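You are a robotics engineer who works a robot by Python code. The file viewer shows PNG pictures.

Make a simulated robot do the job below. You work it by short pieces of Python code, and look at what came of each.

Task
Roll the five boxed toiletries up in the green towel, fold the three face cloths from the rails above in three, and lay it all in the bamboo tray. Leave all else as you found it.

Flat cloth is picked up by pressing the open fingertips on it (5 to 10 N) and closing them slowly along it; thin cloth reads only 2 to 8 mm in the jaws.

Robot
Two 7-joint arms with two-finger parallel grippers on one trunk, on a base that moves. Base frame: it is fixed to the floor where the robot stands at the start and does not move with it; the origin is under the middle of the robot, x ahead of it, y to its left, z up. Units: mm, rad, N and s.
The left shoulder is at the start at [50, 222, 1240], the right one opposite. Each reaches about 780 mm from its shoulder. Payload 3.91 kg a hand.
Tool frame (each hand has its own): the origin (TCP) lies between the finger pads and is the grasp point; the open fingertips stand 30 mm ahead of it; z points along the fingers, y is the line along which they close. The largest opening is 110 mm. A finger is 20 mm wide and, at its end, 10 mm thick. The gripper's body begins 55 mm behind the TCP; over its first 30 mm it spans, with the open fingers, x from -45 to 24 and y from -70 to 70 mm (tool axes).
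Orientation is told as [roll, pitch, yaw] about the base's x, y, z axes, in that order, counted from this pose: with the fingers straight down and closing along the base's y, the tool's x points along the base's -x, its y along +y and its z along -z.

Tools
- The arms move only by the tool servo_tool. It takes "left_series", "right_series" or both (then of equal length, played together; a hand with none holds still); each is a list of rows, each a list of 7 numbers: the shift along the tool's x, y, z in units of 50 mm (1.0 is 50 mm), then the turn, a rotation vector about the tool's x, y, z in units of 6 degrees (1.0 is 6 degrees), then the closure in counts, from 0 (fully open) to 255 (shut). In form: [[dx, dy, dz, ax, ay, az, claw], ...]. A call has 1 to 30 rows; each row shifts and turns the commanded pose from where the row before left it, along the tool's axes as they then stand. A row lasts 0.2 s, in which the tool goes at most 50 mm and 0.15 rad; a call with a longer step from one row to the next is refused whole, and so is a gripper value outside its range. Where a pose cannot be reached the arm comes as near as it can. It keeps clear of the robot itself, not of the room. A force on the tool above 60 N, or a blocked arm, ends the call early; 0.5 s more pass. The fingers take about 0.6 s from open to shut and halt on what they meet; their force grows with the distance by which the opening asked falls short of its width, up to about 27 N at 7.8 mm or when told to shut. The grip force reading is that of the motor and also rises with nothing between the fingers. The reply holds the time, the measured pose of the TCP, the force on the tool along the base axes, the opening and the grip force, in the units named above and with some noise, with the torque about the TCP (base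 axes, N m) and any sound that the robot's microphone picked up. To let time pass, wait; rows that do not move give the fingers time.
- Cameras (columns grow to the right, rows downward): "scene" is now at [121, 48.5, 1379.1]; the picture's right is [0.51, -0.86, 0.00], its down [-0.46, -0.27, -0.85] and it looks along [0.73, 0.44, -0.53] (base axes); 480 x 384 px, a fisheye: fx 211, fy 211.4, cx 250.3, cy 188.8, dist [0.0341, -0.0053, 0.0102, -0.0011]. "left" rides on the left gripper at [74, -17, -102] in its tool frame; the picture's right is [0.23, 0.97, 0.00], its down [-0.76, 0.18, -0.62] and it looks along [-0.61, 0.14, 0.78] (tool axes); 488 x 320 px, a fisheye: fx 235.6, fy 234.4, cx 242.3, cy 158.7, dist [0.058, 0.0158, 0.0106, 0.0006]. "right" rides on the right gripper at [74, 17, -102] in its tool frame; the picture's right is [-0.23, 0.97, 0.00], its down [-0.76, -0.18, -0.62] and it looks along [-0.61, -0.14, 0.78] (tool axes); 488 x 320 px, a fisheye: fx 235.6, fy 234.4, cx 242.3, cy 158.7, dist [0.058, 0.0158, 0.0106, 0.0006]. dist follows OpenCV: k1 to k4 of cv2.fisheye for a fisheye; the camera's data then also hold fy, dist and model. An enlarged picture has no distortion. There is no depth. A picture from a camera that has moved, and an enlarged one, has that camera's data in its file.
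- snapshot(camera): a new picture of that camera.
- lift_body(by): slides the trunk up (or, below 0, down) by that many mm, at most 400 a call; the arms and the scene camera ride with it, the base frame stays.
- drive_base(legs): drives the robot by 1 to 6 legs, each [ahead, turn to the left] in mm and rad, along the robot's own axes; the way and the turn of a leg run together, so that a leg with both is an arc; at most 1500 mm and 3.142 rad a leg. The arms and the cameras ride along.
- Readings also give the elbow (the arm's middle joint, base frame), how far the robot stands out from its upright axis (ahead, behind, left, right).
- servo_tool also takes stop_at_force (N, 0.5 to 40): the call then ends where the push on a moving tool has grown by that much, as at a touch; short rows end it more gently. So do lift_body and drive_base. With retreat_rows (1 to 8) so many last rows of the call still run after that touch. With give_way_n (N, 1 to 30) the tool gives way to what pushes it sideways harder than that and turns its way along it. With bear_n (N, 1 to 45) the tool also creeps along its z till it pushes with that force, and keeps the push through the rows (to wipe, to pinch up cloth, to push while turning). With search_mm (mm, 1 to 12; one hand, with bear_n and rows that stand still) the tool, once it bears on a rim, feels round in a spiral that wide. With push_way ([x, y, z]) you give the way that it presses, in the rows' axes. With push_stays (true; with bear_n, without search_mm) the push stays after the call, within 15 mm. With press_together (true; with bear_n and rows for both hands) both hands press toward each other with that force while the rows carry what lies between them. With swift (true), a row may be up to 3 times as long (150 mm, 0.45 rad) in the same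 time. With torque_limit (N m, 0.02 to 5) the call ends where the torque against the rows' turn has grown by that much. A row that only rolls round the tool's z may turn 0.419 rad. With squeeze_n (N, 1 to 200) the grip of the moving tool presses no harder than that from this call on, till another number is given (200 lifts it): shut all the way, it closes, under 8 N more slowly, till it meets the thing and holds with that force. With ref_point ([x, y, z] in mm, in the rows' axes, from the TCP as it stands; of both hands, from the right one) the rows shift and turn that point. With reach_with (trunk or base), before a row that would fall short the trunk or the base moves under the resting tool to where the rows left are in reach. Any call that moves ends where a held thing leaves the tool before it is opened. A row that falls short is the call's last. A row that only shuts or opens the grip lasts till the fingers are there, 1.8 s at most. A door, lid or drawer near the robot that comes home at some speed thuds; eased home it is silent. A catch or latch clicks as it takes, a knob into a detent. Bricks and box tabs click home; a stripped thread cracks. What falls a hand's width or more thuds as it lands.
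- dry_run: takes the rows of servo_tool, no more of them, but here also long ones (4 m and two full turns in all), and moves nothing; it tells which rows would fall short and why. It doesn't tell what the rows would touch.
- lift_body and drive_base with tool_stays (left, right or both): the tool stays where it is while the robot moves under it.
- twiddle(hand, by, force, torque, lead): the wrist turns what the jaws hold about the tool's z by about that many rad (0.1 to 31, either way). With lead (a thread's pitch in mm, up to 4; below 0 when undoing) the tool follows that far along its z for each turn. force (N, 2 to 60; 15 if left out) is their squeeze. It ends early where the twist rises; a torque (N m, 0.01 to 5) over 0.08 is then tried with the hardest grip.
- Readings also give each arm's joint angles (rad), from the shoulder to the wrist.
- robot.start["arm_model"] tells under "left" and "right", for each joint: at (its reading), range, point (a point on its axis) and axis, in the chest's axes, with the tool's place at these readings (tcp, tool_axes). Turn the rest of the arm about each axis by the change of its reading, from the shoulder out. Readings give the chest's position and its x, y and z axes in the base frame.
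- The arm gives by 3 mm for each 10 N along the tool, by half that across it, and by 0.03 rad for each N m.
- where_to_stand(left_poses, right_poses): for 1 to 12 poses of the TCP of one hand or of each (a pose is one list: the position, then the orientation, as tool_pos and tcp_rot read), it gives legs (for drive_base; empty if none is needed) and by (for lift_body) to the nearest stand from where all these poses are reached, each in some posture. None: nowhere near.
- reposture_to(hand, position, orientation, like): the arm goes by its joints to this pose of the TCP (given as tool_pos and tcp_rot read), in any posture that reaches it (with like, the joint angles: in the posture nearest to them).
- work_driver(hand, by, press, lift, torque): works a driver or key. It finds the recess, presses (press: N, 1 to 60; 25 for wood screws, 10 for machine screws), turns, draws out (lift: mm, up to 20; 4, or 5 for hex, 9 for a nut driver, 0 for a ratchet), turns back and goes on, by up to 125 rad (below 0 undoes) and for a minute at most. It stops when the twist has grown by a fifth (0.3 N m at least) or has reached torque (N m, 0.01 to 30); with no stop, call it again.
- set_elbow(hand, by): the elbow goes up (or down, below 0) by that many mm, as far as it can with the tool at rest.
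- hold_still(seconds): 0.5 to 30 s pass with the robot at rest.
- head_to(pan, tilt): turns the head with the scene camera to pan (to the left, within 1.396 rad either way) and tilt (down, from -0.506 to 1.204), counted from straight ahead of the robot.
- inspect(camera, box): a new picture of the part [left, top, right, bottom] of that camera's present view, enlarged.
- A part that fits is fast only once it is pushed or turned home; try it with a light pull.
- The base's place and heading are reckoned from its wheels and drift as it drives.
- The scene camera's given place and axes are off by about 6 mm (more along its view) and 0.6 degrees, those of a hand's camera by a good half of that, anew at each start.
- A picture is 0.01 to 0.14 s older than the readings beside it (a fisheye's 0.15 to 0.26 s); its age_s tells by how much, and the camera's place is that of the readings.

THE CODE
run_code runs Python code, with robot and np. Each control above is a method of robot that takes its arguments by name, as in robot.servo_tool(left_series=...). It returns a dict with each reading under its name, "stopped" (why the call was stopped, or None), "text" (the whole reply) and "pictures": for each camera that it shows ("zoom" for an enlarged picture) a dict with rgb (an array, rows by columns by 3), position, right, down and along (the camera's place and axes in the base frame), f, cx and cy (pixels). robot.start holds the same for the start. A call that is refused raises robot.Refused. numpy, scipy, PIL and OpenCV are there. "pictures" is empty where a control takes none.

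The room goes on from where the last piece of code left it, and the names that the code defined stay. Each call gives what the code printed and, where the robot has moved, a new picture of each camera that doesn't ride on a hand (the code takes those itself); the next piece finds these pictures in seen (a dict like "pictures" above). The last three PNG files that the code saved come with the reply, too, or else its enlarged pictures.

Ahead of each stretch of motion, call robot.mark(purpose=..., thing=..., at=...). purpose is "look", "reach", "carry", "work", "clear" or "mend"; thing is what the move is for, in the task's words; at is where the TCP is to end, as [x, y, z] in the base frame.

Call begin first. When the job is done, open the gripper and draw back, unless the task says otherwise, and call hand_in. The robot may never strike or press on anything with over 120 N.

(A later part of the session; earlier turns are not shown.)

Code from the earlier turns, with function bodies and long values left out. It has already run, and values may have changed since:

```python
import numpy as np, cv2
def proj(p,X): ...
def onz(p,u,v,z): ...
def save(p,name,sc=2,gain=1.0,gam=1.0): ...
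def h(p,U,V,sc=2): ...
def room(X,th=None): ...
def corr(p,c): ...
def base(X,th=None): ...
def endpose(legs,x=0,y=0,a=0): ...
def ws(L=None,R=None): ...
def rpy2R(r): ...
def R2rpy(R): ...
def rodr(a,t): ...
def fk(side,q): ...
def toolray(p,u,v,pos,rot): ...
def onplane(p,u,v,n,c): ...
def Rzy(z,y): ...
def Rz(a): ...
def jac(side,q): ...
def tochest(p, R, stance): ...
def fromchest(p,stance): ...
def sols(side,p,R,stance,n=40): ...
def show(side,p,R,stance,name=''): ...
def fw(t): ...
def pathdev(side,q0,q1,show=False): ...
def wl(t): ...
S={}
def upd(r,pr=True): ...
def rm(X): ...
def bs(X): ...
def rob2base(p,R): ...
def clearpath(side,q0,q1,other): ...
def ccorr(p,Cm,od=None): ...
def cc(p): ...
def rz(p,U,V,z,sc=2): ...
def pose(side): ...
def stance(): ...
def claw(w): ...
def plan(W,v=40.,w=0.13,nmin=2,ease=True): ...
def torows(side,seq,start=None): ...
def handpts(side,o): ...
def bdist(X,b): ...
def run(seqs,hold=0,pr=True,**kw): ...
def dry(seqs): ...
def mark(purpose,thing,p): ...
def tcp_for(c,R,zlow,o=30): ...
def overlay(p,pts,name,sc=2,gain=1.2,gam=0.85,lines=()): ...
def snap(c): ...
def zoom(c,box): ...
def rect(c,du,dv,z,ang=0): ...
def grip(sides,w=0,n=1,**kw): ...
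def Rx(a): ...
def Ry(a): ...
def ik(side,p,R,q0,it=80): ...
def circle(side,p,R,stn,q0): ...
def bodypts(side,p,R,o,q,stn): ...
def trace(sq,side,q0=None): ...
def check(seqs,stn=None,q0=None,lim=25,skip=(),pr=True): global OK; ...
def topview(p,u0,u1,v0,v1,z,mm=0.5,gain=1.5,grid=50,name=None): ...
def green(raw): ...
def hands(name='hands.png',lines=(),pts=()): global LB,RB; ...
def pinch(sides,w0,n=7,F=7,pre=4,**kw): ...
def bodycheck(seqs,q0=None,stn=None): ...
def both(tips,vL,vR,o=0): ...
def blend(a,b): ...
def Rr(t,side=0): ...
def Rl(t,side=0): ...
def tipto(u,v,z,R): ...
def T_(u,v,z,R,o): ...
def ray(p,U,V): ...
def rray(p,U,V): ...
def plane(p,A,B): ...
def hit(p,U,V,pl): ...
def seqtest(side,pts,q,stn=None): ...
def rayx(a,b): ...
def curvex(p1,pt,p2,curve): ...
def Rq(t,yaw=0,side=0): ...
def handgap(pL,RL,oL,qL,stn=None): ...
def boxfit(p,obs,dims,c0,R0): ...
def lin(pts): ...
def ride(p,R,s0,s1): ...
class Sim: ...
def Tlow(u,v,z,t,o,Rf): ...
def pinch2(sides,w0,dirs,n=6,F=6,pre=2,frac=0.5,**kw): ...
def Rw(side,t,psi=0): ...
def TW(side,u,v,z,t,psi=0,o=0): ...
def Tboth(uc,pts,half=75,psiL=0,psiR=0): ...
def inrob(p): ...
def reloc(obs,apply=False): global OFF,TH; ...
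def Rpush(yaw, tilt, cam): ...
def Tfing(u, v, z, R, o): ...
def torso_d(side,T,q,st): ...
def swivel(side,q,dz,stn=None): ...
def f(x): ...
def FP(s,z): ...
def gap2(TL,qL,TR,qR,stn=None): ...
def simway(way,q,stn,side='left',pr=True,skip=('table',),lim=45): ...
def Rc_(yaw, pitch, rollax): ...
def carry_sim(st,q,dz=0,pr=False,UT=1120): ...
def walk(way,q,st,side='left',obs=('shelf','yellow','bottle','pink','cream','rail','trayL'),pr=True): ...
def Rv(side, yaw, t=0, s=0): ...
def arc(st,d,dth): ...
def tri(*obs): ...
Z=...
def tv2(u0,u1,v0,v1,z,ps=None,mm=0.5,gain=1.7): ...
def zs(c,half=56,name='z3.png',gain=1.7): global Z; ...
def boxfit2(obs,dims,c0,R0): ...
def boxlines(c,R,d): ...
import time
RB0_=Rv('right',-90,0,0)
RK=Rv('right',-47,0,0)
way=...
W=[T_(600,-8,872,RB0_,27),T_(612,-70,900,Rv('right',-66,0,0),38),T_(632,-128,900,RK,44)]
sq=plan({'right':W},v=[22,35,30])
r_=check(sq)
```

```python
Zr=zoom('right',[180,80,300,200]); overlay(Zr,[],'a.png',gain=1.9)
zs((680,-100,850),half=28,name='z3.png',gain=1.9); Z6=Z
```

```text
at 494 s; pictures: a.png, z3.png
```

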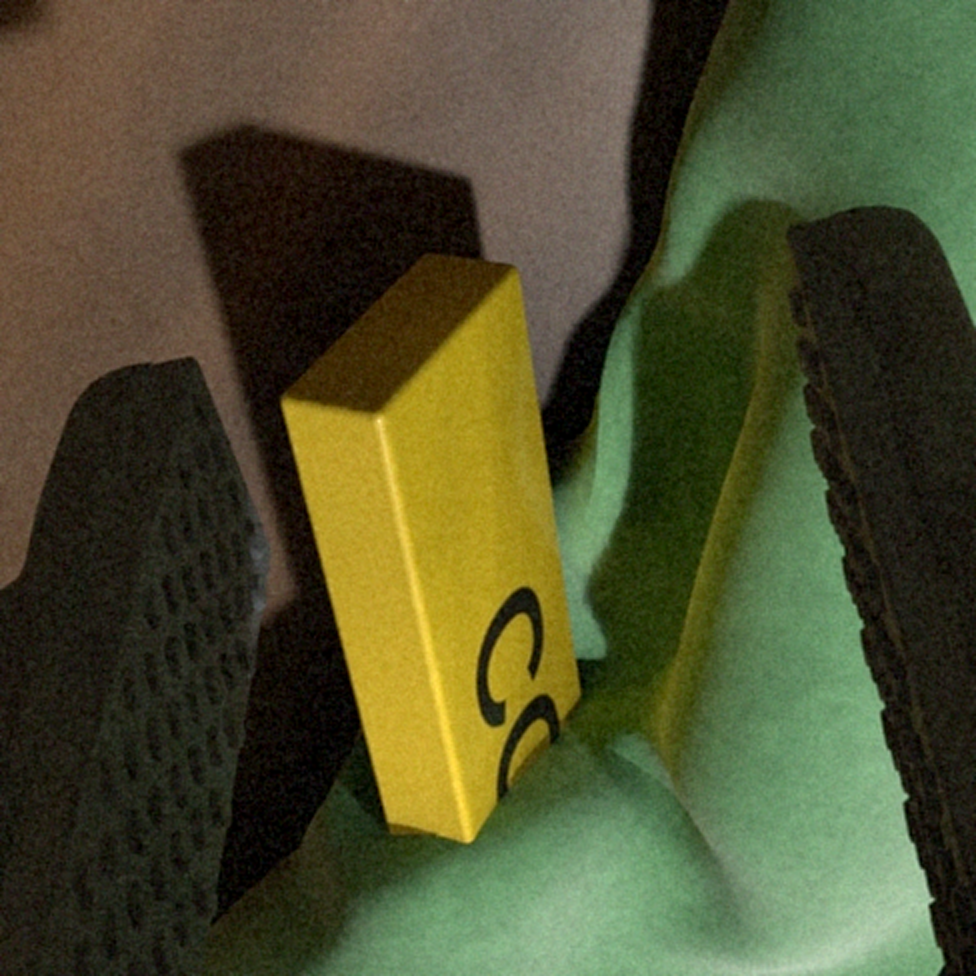

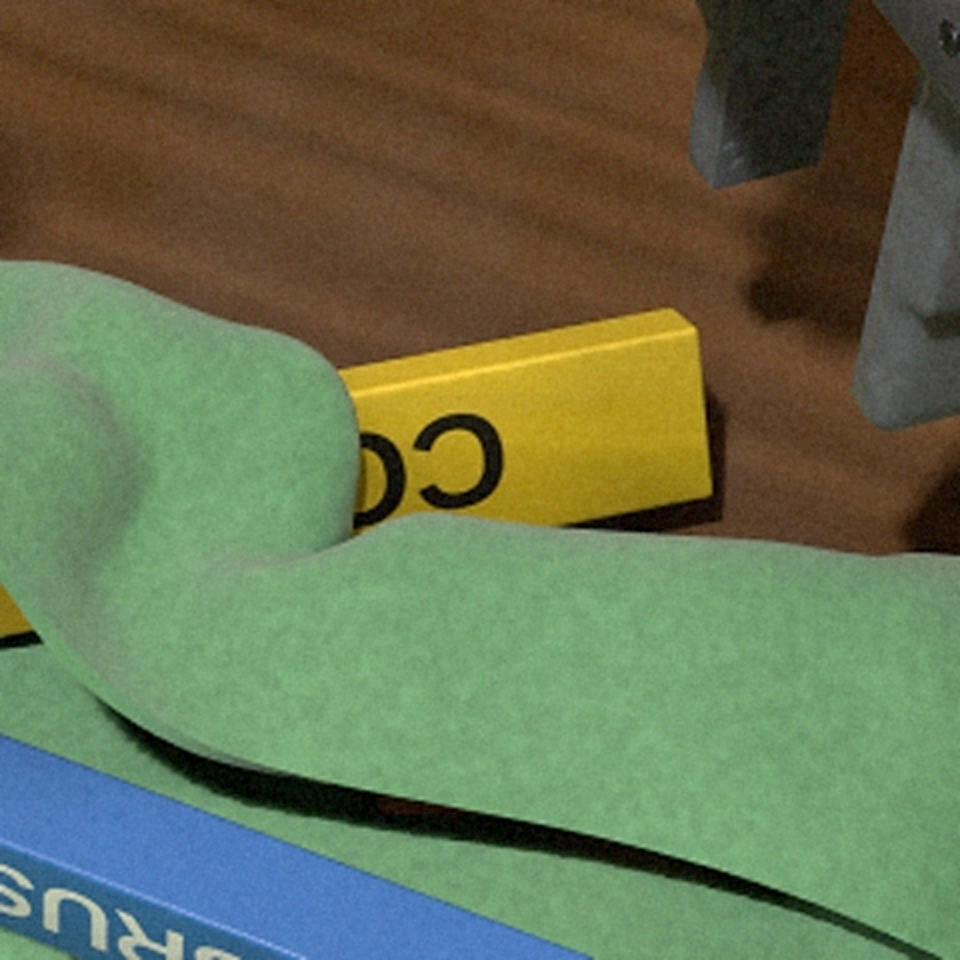

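```python
A=tri((Zr,380,413),(Z6,695,326)); B=tri((Zr,283,399),(Z6,672,309)); C=tri((Zr,516,267),(Z6,713,495)); D=tri((Zr,470,842),(Z6,352,396))
print(A,B,C,D)
A,B,C,D=[x[0] for x in (A,B,C,D)]
print('thick',np.linalg.norm(A-B),'width',np.linalg.norm(A-C),'free',np.linalg.norm(A-D))
axk=(D-A)/np.linalg.norm(D-A); wk=(C-A)/np.linalg.norm(C-A); print(axk,wk,np.degrees(np.arctan2(axk[1],axk[0])),np.degrees(np.arcsin(-wk[2])))
print('4th',(B+C-A), 'near end',A+axk*140, C+axk*140)
```

```text
(array([ 651.8, -128.9,  868.2]), np.float64(1.2)) (array([ 657.8, -136.7,  862.5]), np.float64(0.8)) (array([ 642.5, -118.2,  842.4]), np.float64(0.9)) (array([698.7, -92.2, 867.3]), np.float64(0.3))
thick 11.37233485261493 width 29.438410283165815 free 59.55929818256767
[ 0.79  0.62 -0.02] [-0.32  0.36 -0.88] 38.0437483456908 61.21181692049244
4th [ 648.5 -126.   836.7] near end [762.04 -42.63 866.08] [752.74 -31.93 840.28]
at 494 s; pictures: none, as the robot has not moved
```

```python
latk=np.array([-axk[1],axk[0],0]); Ek=(B+C)/2
for U,V in [(690,130),(655,260),(620,330),(595,440),(558,490)]:
    X=rz(Zr,U,V,842); print(((X-Ek)@axk).round(1),((X-Ek)@latk).round(1))
RK=Rv('right',-52,0,-17); print(RK[:,2])
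Tk=T_(658.0,-121.0,848,RK,25); Tpre=(Tk[0]-RK[:,2]*26,RK,27)
sq=plan({'right':[Tpre,Tk]},v=[14,10]); r_=check(sq)
print(gap2(pose('left')+(35,),np.array(S['left_joint angles']),sq['right'][-1],r_['right']))
print([ (p+30*R[:,2]).round().tolist() for p,R,o in sq['right']])
for T in [T_(630,-143,852,Rv('right',-52,0,-5),0),T_(585,-178,858,Rv('right',-52,0,8),0)]:
    walk([Tk,T],r_['right'],stance(),'right',obs=('cream','wall','rail','table'))
```

```text
-13.4 32.6
0.7 27.6
8.6 23.0
22.4 18.6
28.7 13.5
[-0.18  0.23 -0.96]
right rows 8 ikerr 0.11 margin 0.01 J 4 q [1.38, -0.27, -1.56, 0.26, 1.5, -1.7, -1.43] elbow [ 501.   46. 1110.]
     {('wrist', 'cream'): (12.8, 4), ('tip', 'table'): (11.4, 7)}
(95, 'box', 'box')
[[638.0, -128.0, 891.0], [649.0, -129.0, 886.0], [659.0, -129.0, 880.0], [663.0, -127.0, 874.0], [663.0, -126.0, 867.0], [662.0, -125.0, 858.0], [659.0, -122.0, 851.0], [658.0, -121.0, 848.0]]
   [ 630. -143.  852.] m 0.32 J 2 e 0.0 [1.38, 0.09, -1.55, 0.86, 1.46, -1.53, -1.19] [ 405.    2. 1109.] {'table': (18, 'tip'), 'cream': (25, 'wrist'), 'rail': (60, 'wrist')}
   [ 585. -178.  858.] m 0.34 J 2 e 0.0 [1.38, 0.37, -1.55, 1.2, 1.36, -1.34, -1.12] [ 320.   -6. 1110.] {'table': (18, 'tip'), 'cream': (22, 'wrist'), 'rail': (58, 'wrist')}
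at 494 s; pictures: none, as the robot has not moved
```

```python
RK=Rv('right',-52,0,-7)
Tk=T_(659.3,-122.3,848,RK,31); Tpre=(Tk[0]-RK[:,2]*26,RK,33)
sq=plan({'right':[Tpre,Tk]},v=[14,11]); r_=check(sq)
print([ (p+30*R[:,2]).round().tolist() for p,R,o in sq['right']])
if OK:
    run(sq,hold=1); time.sleep(0.3)
    Zr=zoom('right',[160,60,340,240]); overlay(Zr,[],'a.png',gain=1.9)
    zs((680,-100,850),half=40,name='z3.png',gain=1.9)
```

```text
right rows 7 ikerr 0.0001 margin 0.37 J 2 q [1.38, -0.03, -1.58, 0.77, 1.49, -1.55, -1.17] elbow [ 436.   12. 1108.]
     {('tip', 'table'): (14.9, 6)}
[[639.0, -127.0, 890.0], [651.0, -126.0, 885.0], [660.0, -125.0, 878.0], [661.0, -125.0, 870.0], [661.0, -124.0, 860.0], [660.0, -123.0, 852.0], [659.0, -122.0, 848.0]]
t=497.7 stopped=None base=[182.7, 619.5, -0.689] chest z=1164.4
left: p=[796.66 -10.82 892.5 ] z=[-0.16, -0.07, -0.98] y=[0.4, -0.91, -0.0] F=[0.05 0.58 0.8 ] open=35.1 gf=16.0 elbow=[ 988.  240. 1053.]
     q=[1.06, 0.68, -1.16, 1.71, 1.28, -1.54, -0.5]
right: p=[ 661.06 -125.31  877.2 ] z=[-0.08, 0.1, -0.99] y=[-0.61, 0.78, 0.13] F=[-0.49  2.07  2.1 ] open=31.9 gf=0.1 elbow=[ 437.   12. 1106.]
     q=[1.37, -0.03, -1.56, 0.76, 1.47, -1.56, -1.18]
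  | right joints allow a turn about the tool's z of: [4.189, -1.745] | stops so far: 2
   err {'right': [-0.5, -0.1, -0.6]}
at 499 s; pictures: scene, a.png, z3.png
```

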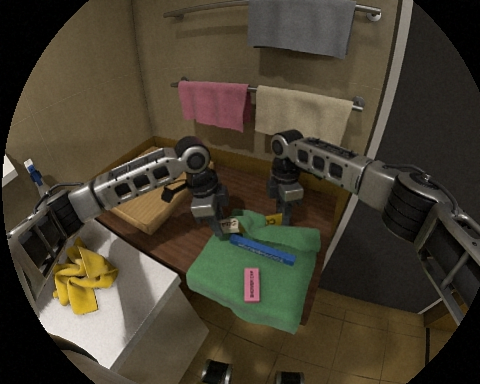

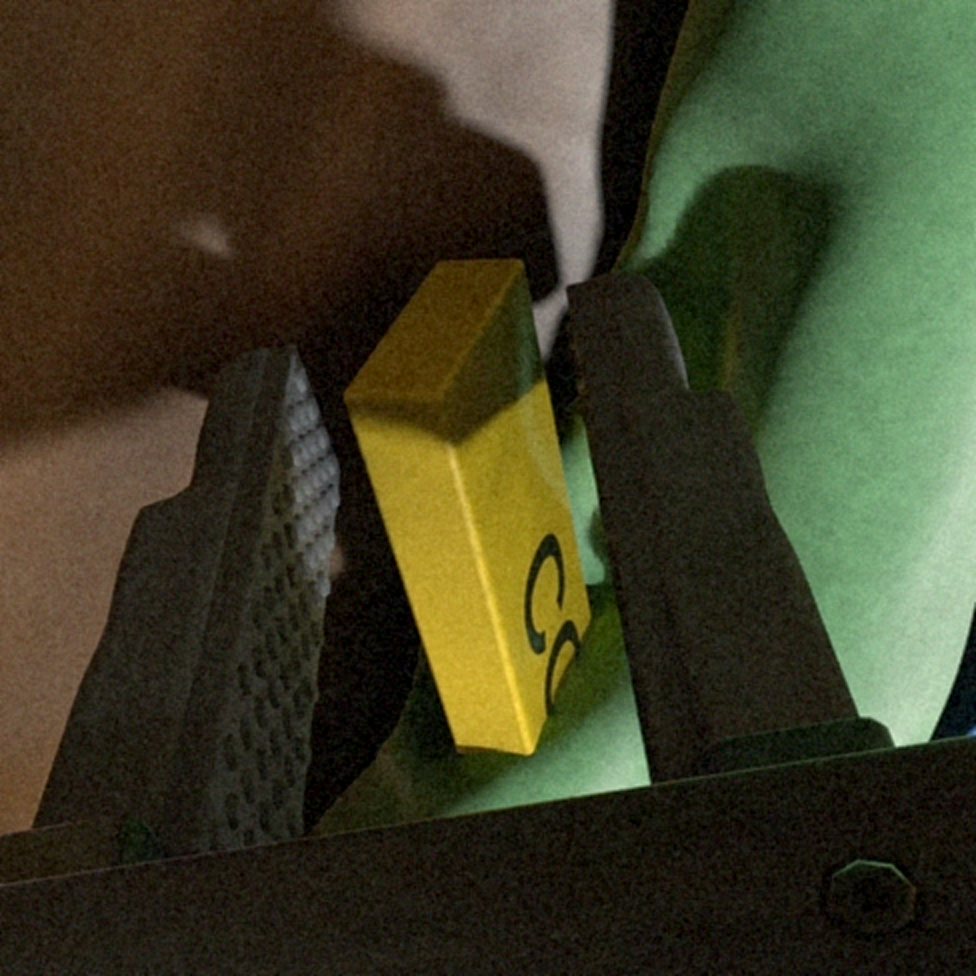

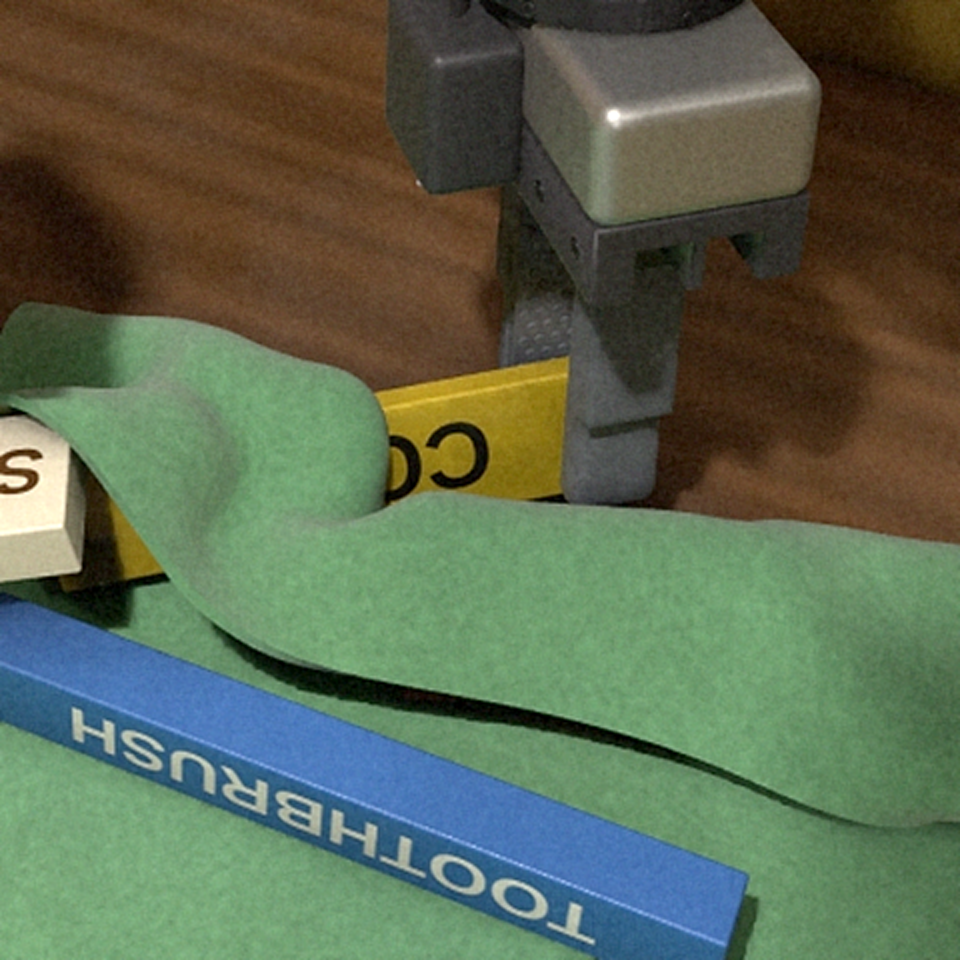

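```python
r=grip(['right'],0,1,squeeze_n=22); upd(r)
p0,R0_=pose('right')
if S['right_opening']<16 and S['right_opening']>8:
    axh=np.array([axk[0],axk[1],0]); axh/=np.linalg.norm(axh)
    tip0=p0+30*R0_[:,2]
    T1=T_(*(tip0-axh*40+np.array([0,0,2])),Rv('right',-52,0,-2),0)
    sq=plan({'right':[T1]},v=6); check(sq)
    if OK:
        mark('mend','comb box',T1[0]); run(sq,hold=2)
time.sleep(0.3); zs((690,-90,850),half=50,name='z3.png',gain=1.9); hands()
```

```text
t=502.2 stopped=None base=[182.7, 619.5, -0.689] chest z=1164.4
left: p=[796.6 -10.9 892.5] z=[-0.16, -0.07, -0.98] y=[0.4, -0.91, -0.0] F=[0.05 0.58 0.9 ] open=35.1 gf=15.3 elbow=[ 988.  240. 1053.]
     q=[1.06, 0.68, -1.16, 1.71, 1.28, -1.54, -0.5]
right: p=[ 661.01 -125.39  877.5 ] z=[-0.08, 0.1, -0.99] y=[-0.61, 0.78, 0.13] F=[-0.93  2.14  2.3 ] open=11.1 gf=20.1 elbow=[ 437.   12. 1107.]
     q=[1.37, -0.03, -1.56, 0.76, 1.47, -1.56, -1.18]
  | right joints allow a turn about the tool's z of: [4.189, -1.745] | stops so far: 2
right rows 9 ikerr 0.0 margin 0.38 J 2 q [1.38, 0.14, -1.56, 0.94, 1.44, -1.48, -1.16] elbow [ 390.   -1. 1107.]
     {('tip', 'table'): (16.6, 0)}
t=504.6 stopped=None base=[182.7, 619.5, -0.689] chest z=1163.4
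left: p=[796.6 -10.9 892.5] z=[-0.16, -0.07, -0.98] y=[0.4, -0.91, -0.0] F=[-0.44  0.07  0.9 ] open=35.1 gf=15.5 elbow=[ 988.  240. 1053.]
     q=[1.06, 0.68, -1.16, 1.71, 1.28, -1.54, -0.5]
right: p=[ 628.24 -147.97  879.4 ] z=[-0.02, 0.02, -1.0] y=[-0.61, 0.79, 0.03] F=[ 1.47  1.04 -0.3 ] open=11.1 gf=20.0 elbow=[ 390.   -2. 1111.]
     q=[1.4, 0.14, -1.59, 0.95, 1.47, -1.46, -1.15]
  | right joints allow a turn about the tool's z of: [4.189, -1.745] | stops so far: 2
   err {'right': [0.5, -0.1, -0.3]}
at 506 s; pictures: scene, z3.png, hands.png
```

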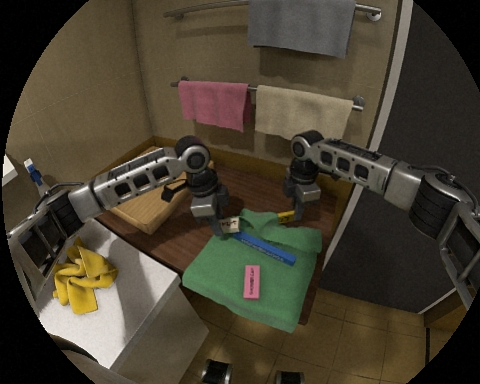

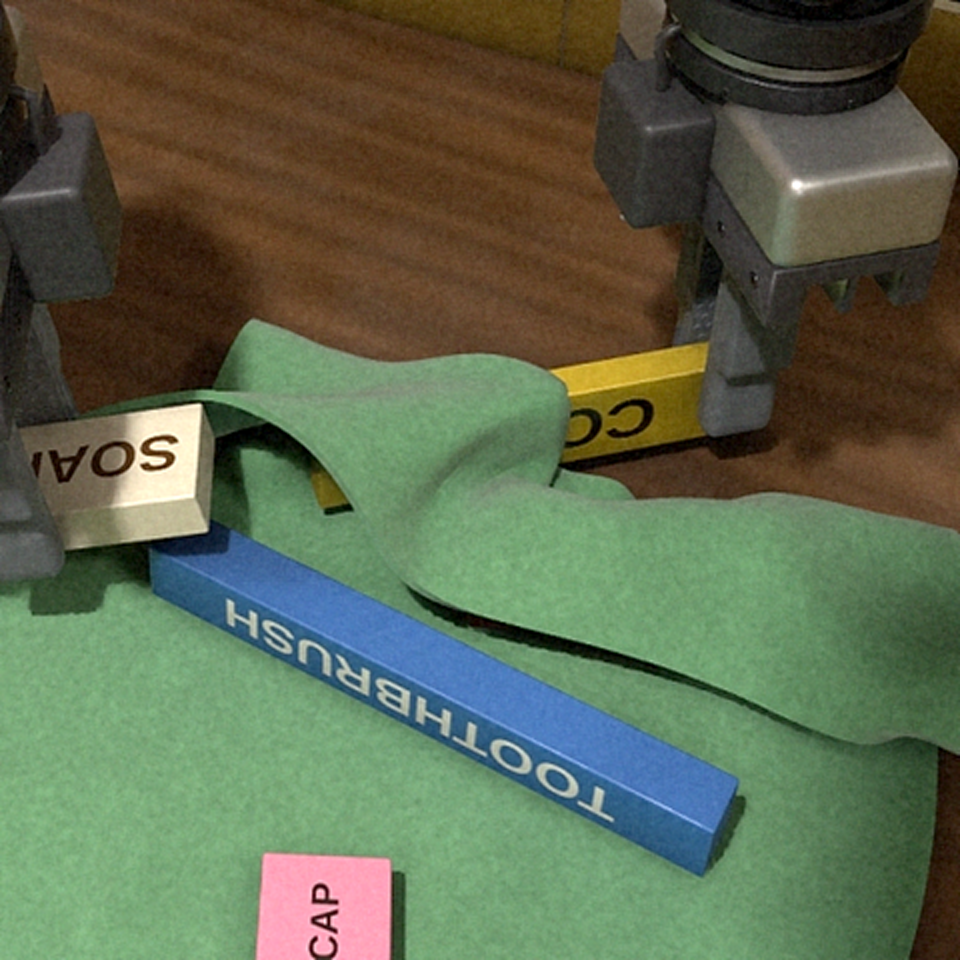

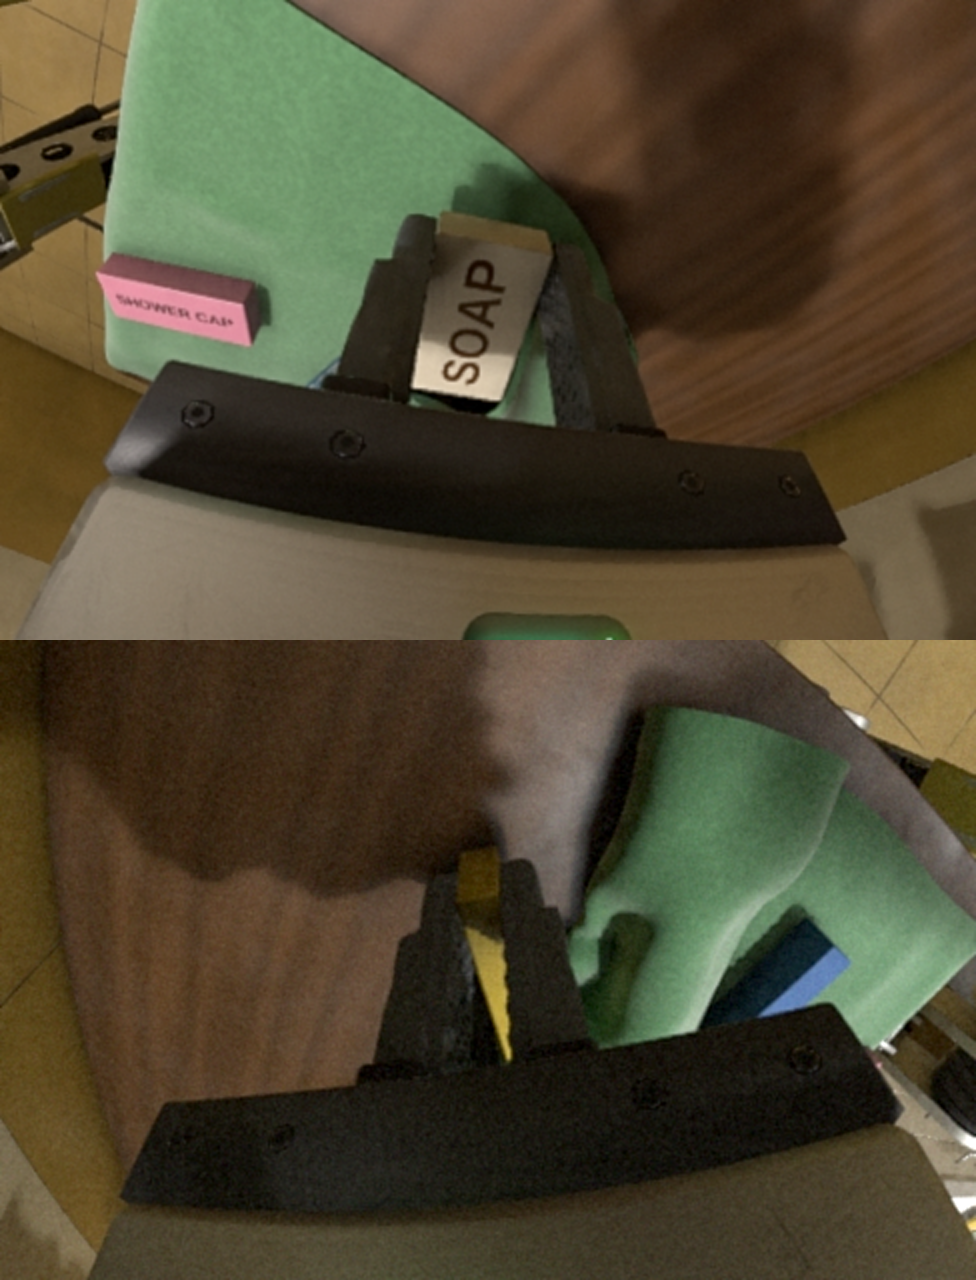

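```python
pL,RL_=pose('left'); pR,RR_=pose('right')
T1=T_(*(pR+30*RR_[:,2]-axh*20),Rv('right',-52,0,2),0)
TL=(pL+axh*20+np.array([0,0,4]),RL_,0)
sq=plan({'right':[T1],'left':[TL]},v=3.5); check(sq)
if OK:
    run(sq,hold=2)
time.sleep(0.3); zs((690,-90,850),half=56,name='z3.png',gain=1.9); hands()
```

```text
right rows 8 ikerr 0.0001 margin 0.54 J 2 q [1.39, 0.23, -1.59, 1.05, 1.44, -1.4, -1.14] elbow [ 363.   -6. 1111.]
     {('tip', 'table'): (19.1, 7)}
left rows 8 ikerr 0.0001 margin 0.47 J 6 q [1.05, 0.75, -1.15, 1.76, 1.3, -1.54, -0.51] elbow [ 999.  255. 1057.]
     {}
t=511.2 stopped=None base=[182.7, 619.5, -0.689] chest z=1163.4
left: p=[811.97   0.87 896.1 ] z=[-0.16, -0.07, -0.98] y=[0.4, -0.92, -0.0] F=[-2.84  1.53  0.8 ] open=35.1 gf=16.3 elbow=[ 999.  255. 1056.]
     q=[1.05, 0.75, -1.14, 1.75, 1.3, -1.54, -0.51]
right: p=[ 610.93 -157.99  880.3 ] z=[0.02, -0.02, -1.0] y=[-0.62, 0.79, -0.03] F=[-0.3   0.95 -1.2 ] open=11.1 gf=19.5 elbow=[ 363.   -6. 1111.]
     q=[1.39, 0.23, -1.59, 1.06, 1.43, -1.41, -1.14]
  | left joints allow a turn about the tool's z of: [2.443, -3.665] | right joints allow a turn about the tool's z of: [4.189, -1.745] | stops so far: 2
   err {'right': [-0.3, 0.7, 0.9], 'left': [-0.4, -0.6, -0.4]}
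at 513 s; pictures: scene, z3.png, hands.png
```

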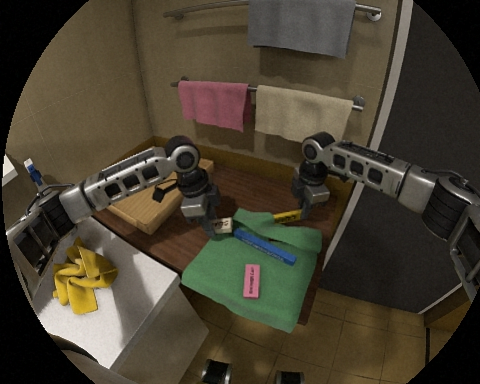

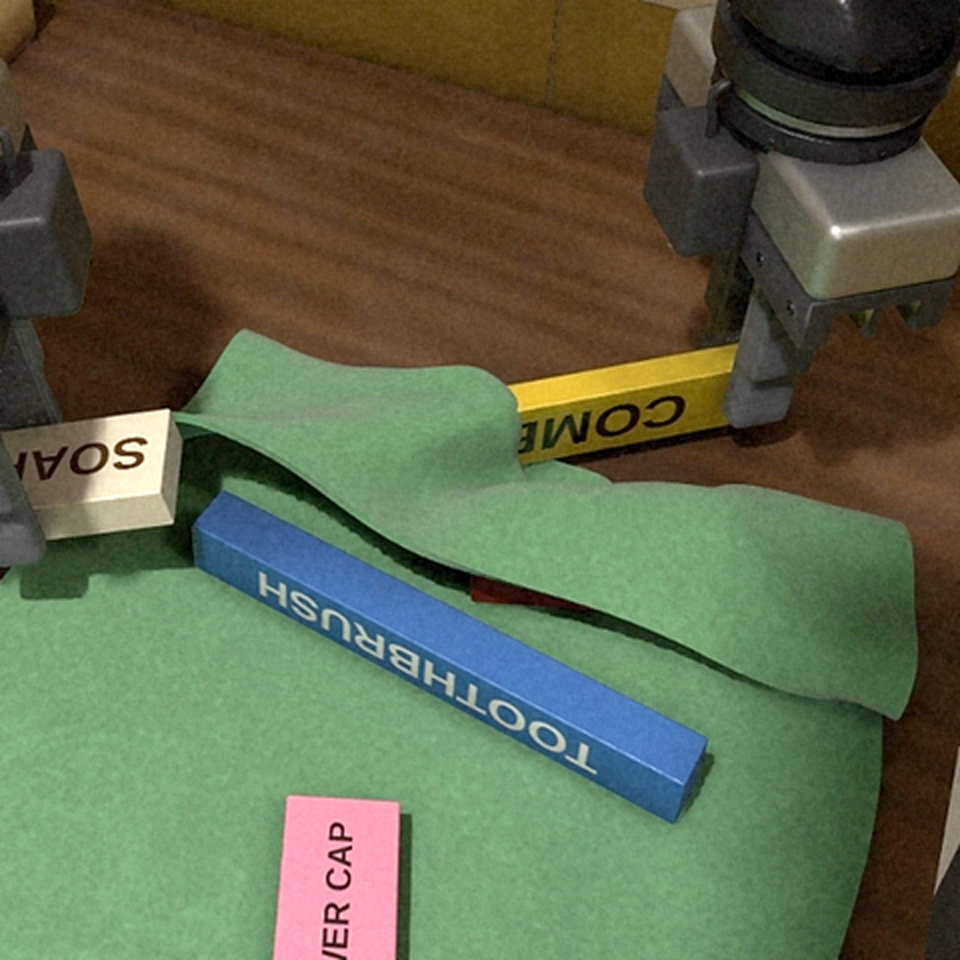

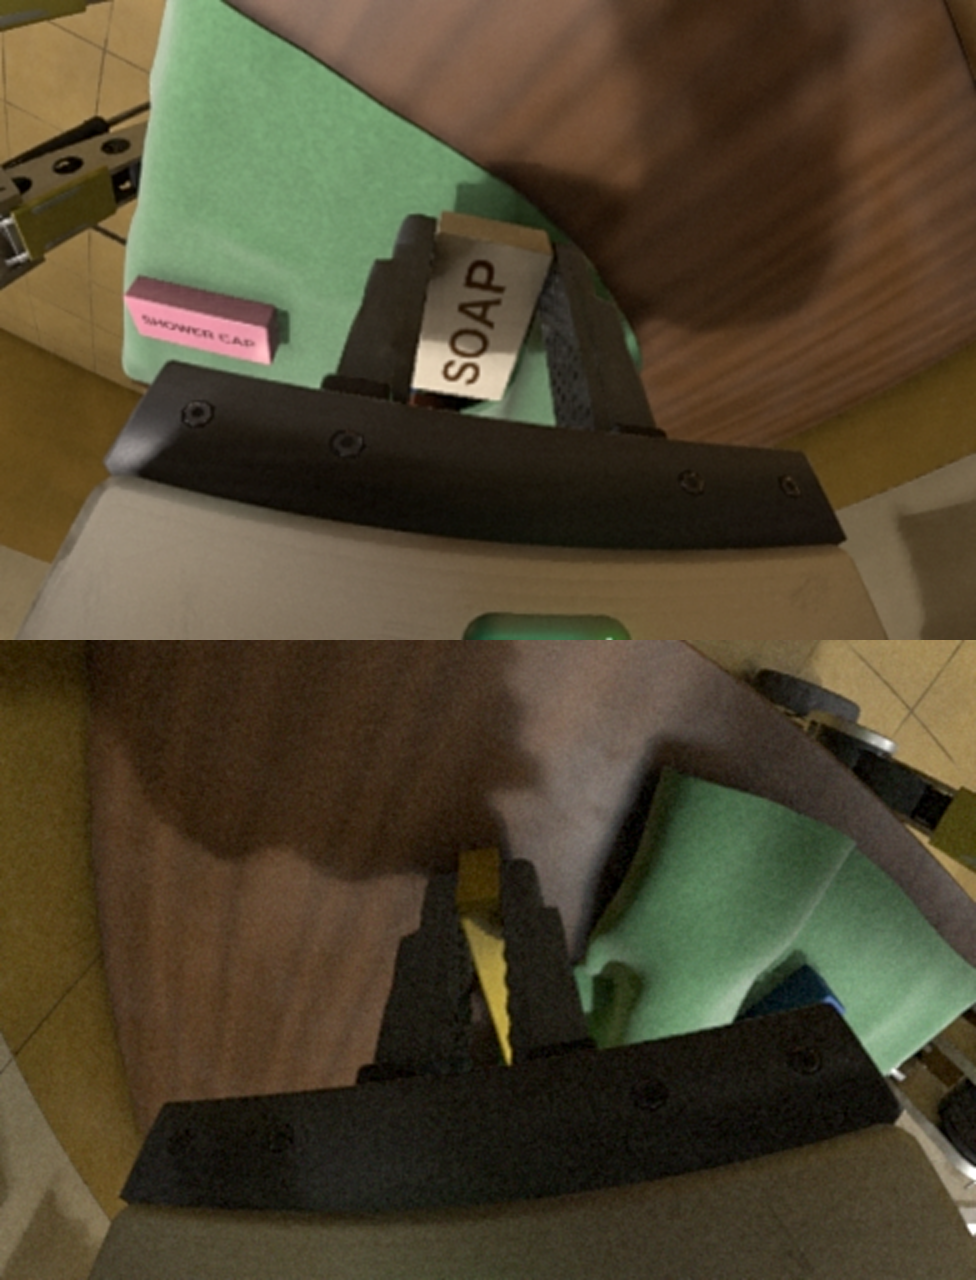

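```python
pL,RL_=pose('left'); pR,RR_=pose('right')
T1=T_(*(pR+30*RR_[:,2]-axh*50+np.array([0,0,3])),Rv('right',-52,0,8),0)
TL=(pL+axh*14+np.array([0,0,4]),RL_,0)
sq=plan({'right':[T1],'left':[TL]},v=7); check(sq)
if OK:
    run(sq,hold=2)
time.sleep(0.3); zs((690,-90,850),half=62,name='z3.png',gain=1.9); hands()
```

```text
right rows 9 ikerr 0.0 margin 0.6 J 6 q [1.39, 0.39, -1.58, 1.17, 1.39, -1.31, -1.17] elbow [ 316.   -7. 1112.]
     {('tip', 'table'): (20.1, 0)}
left rows 9 ikerr 0.0 margin 0.47 J 6 q [1.05, 0.79, -1.13, 1.79, 1.32, -1.54, -0.52] elbow [1007.  265. 1060.]
     {}
t=517.4 stopped=None base=[182.7, 619.5, -0.689] chest z=1163.4
left: p=[822.68   9.7  899.8 ] z=[-0.16, -0.07, -0.98] y=[0.4, -0.91, -0.0] F=[-2.27  1.12  0.8 ] open=35.1 gf=16.0 elbow=[1006.  265. 1059.]
     q=[1.04, 0.79, -1.13, 1.79, 1.32, -1.54, -0.52]
right: p=[ 569.42 -186.14  882.7 ] z=[0.09, -0.11, -0.99] y=[-0.61, 0.78, -0.14] F=[-0.14  1.7  -2.3 ] open=11.1 gf=19.9 elbow=[ 315.   -6. 1110.]
     q=[1.38, 0.39, -1.56, 1.18, 1.38, -1.31, -1.16]
  | left joints allow a turn about the tool's z of: [2.443, -3.665] | right joints allow a turn about the tool's z of: [4.189, -1.745] | stops so far: 2
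   err {'right': [-0.1, 0.1, -0.3], 'left': [-0.3, 0.2, -0.3]}
at 519 s; pictures: scene, z3.png, hands.png
```

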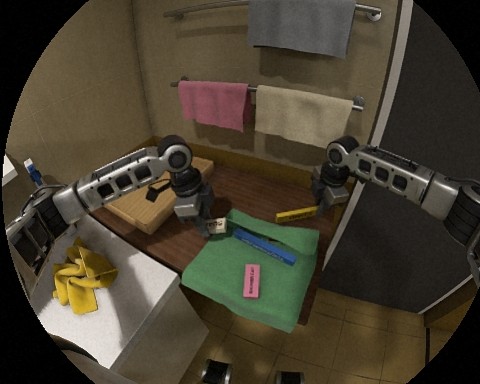

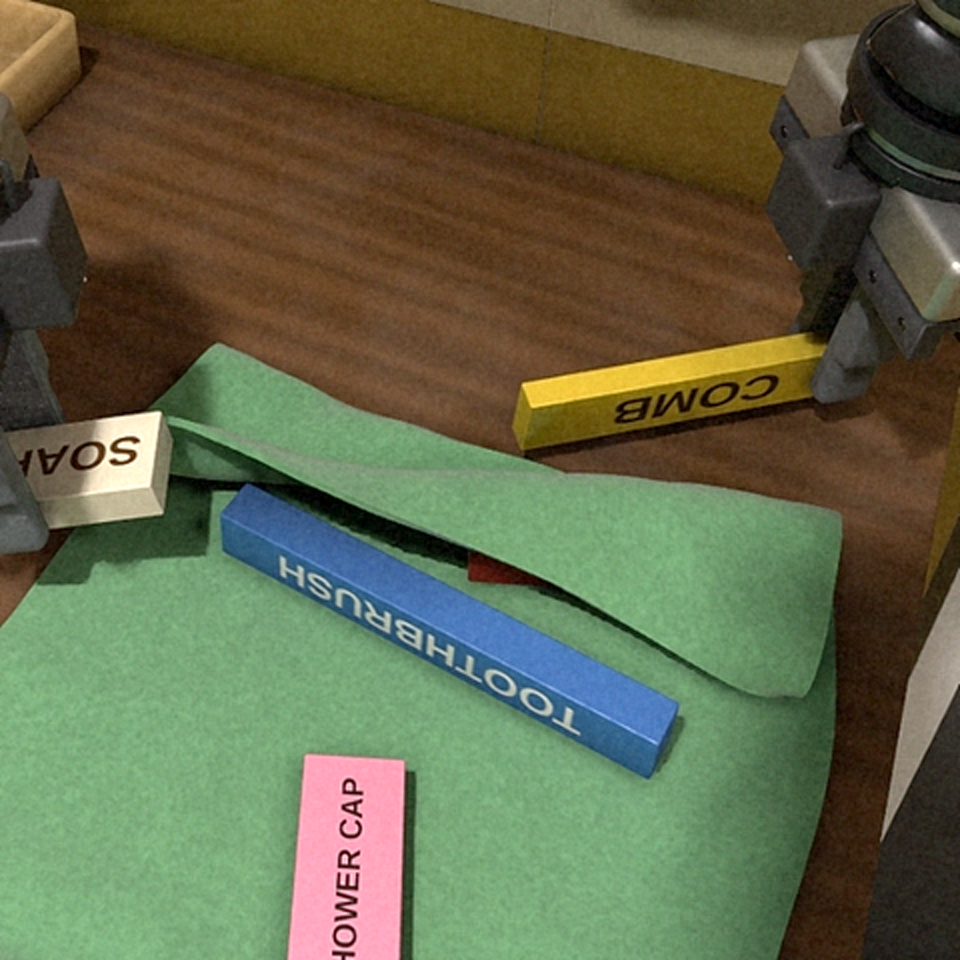

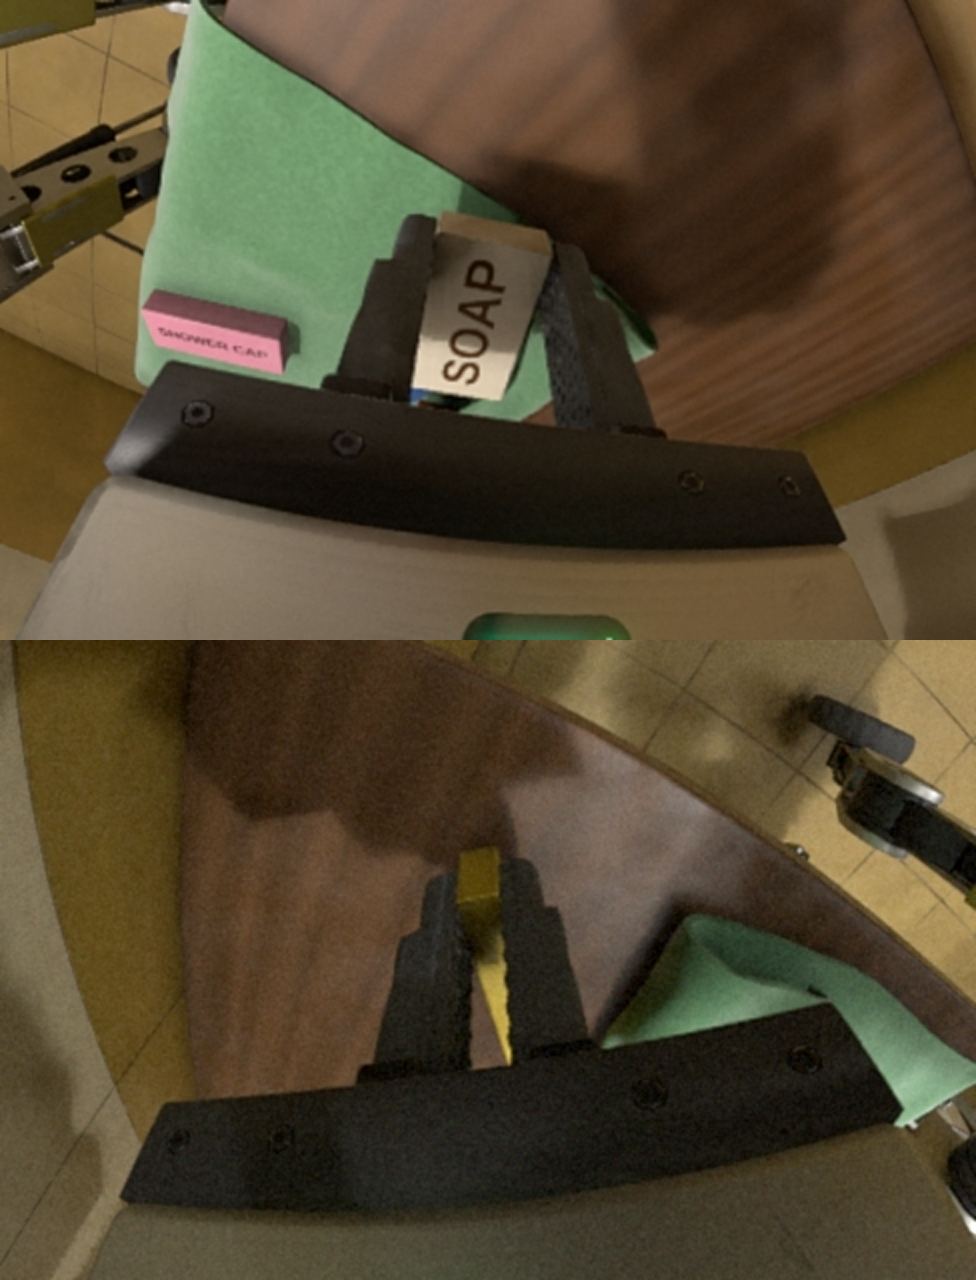

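```python
Z7=Z
zs((680,0,835),half=80,name='z3.png',gain=1.7); Z8=Z
topview(Z8,500,880,-220,180,833,mm=0.4,gain=1.7,name='tv.png')
print('brush',[rz(Z7,U,V,854).round(1).tolist() for U,V in [(247,484),(221,521),(678,703),(658,743)]])
print('paste near bottom +u',rz(Z7,470,580,833).round(1),rz(Z7,540,584,833).round(1))
print('flap -u corner',rz(Z7,808,695,838).round(1),'fold -u',rz(Z7,840,514,850).round(1),'fold +u',rz(Z7,219,344,845).round(1))
```

```text
brush [[756.9, -38.5, 854.0], [757.7, -19.5, 854.0], [589.0, -16.5, 854.0], [591.2, -0.0, 854.0]]
paste near bottom +u [671.1 -48.  833. ] [647.2 -57.  833. ]
flap -u corner [549.9 -48.6 838. ] fold -u [ 554.2 -120.2  850. ] fold +u [ 804.8 -106.1  845. ]
at 521 s; pictures: z3.png, tv.png
```

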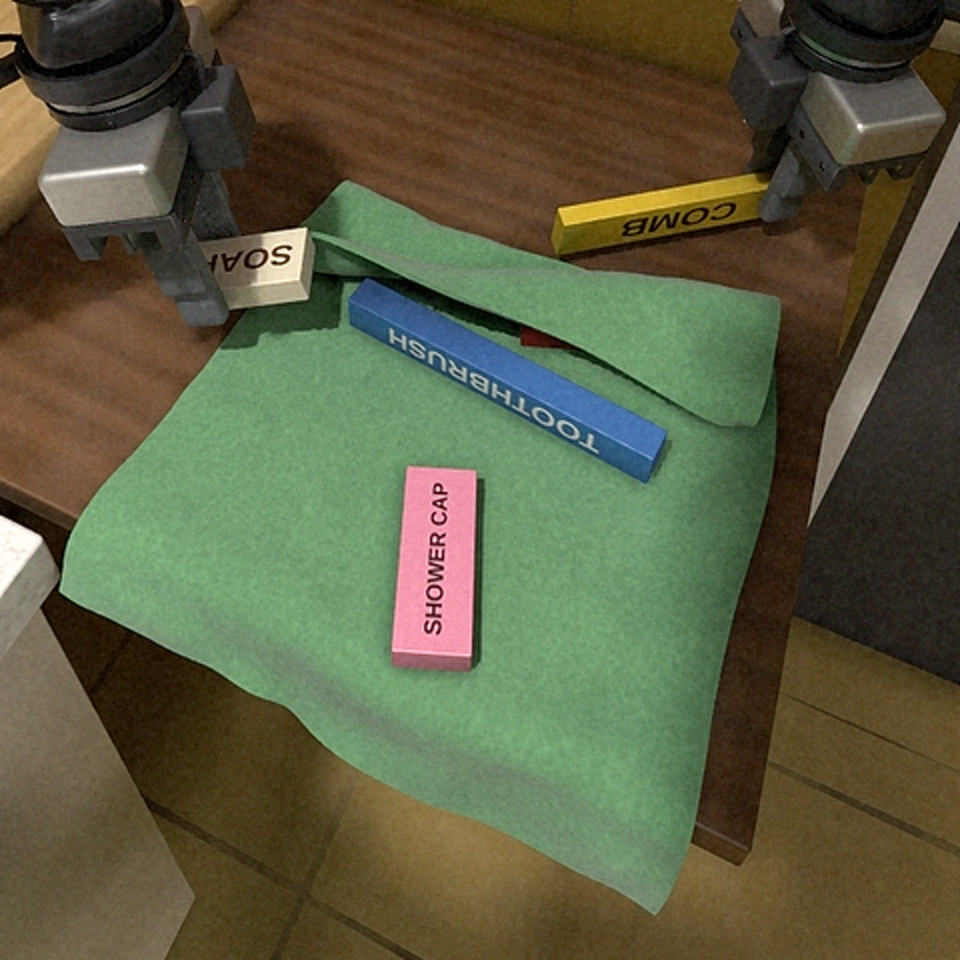

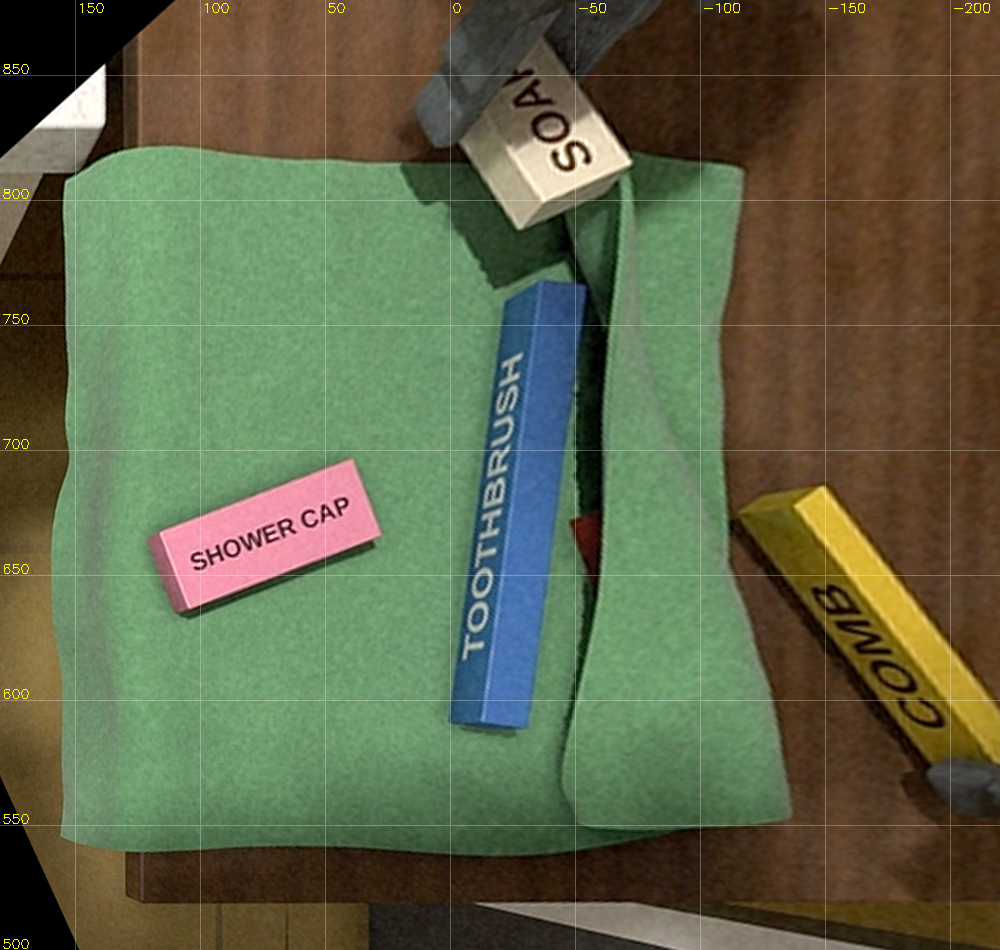

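```python
RC=Rv('right',-97,0,0)
WR=[T_(565,-160,893,Rv('right',-62,0,6),0),T_(560,-60,903,Rv('right',-85,0,2),0),T_(570,10,892,RC,0),T_(570,10,892,RC,0),T_(570,10,892,RC,0),T_(570,10,892,RC,0)]
pL,RL_=pose('left'); tl=pL+30*RL_[:,2]
WL=[(pL,RL_,0),T_(818,2,878,Rv('left',-68,10,0),0),T_(818,-40,915,Rv('left',-78,10,0),0),T_(818,-95,928,Rv('left',-88,10,5),0),T_(818,-150,905,Rv('left',-95,8,12),0),T_(820,-185,872,Rv('left',-98,6,16),0)]
sq=plan({'right':WR,'left':WL},v=[30,40,30,24,24,18]); r_=check(sq)
for T in [T_(820,-165,838,Rv('left',-98,-4,0),0),T_(820,-170,838,Rv('left',-98,0,4),0),T_(790,-165,838,Rv('left',-8,0,0),0),T_(790,-165,838,Rv('left',-188,0,0),0)]:
    walk([WL[-1],T],r_['left'],stance(),'left',obs=('cream','pink','wall','rail','shelf','trayN'))
```

```text
right rows 16 ikerr 0.0 margin 0.44 J 6 q [1.39, 0.5, -1.54, 1.93, 1.4, -1.57, 0.24] elbow [ 282.   -3. 1116.]
     {('bar', 'cream'): (14.8, 0)}
left rows 16 ikerr 0.0 margin 0.36 J 6 q [1.26, 0.32, -1.18, 0.9, 1.23, -1.31, -1.47] elbow [ 907.  155. 1081.]
     {}
   [ 820. -165.  838.] m 0.46 J 2 e 0.0 [1.32, 0.06, -1.31, 0.51, 1.17, -1.47, -1.53] [ 836.  122. 1094.] {'cream': (27, 'wrist'), 'pink': (29, 'bar'), 'rail': (68, 'wrist')}
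   [ 820. -170.  838.] m 0.54 J 2 e 0.0 [1.29, 0.13, -1.27, 0.61, 1.2, -1.42, -1.52] [ 858.  130. 1087.] {'cream': (35, 'wrist'), 'pink': (32, 'bar')}
   [ 790. -165.  838.] m 0.41 J 2 e 0.0 [1.29, 0.01, -1.16, 0.49, 1.08, -1.5, 0.04] [ 823.  120. 1087.] {'cream': (25, 'wrist'), 'pink': (32, 'bar'), 'rail': (66, 'wrist')}
   [ 790. -165.  838.] m 0.01 J 7 e 0.084 [1.41, 0.03, -1.67, 0.49, 1.58, -1.38, -2.99] [ 828.  116. 1113.] {'cream': (23, 'cam'), 'pink': (17, 'cam'), 'rail': (64, 'wrist'), 'wall': (50, 'cam')}
at 521 s; pictures: none, as the robot has not moved
```

```python
if OK:
    mark('mend','green towel',WL[-1][0]); run(sq,hold=1)
time.sleep(0.3); zs((690,-90,840),half=66,name='z3.png',gain=1.8); hands()
```

```text
t=524.9 stopped=None base=[182.7, 619.5, -0.689] chest z=1164.8
left: p=[ 824.2  -176.84  900.6 ] z=[-0.14, -0.25, -0.96] y=[-0.13, -0.95, 0.27] F=[-0.87  0.5   2.6 ] open=34.8 gf=15.2 elbow=[ 906.  155. 1080.]
     q=[1.25, 0.31, -1.16, 0.9, 1.21, -1.32, -1.47]
right: p=[569.29   9.96 922.3 ] z=[0.0, -0.0, -1.0] y=[0.12, 0.99, 0.0] F=[-0.86 -1.72 -0.9 ] open=11.1 gf=19.8 elbow=[ 280.   -4. 1119.]
     q=[1.4, 0.51, -1.56, 1.93, 1.4, -1.55, 0.23]
  | left joints allow a turn about the tool's z of: [1.571, -5.061] | right joints allow a turn about the tool's z of: [2.793, -3.142] | stops so far: 2
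   err {'right': [-0.7, -0.0, 0.3], 'left': [-0.0, 0.5, -0.1]}
at 527 s; pictures: scene, z3.png, hands.png
```

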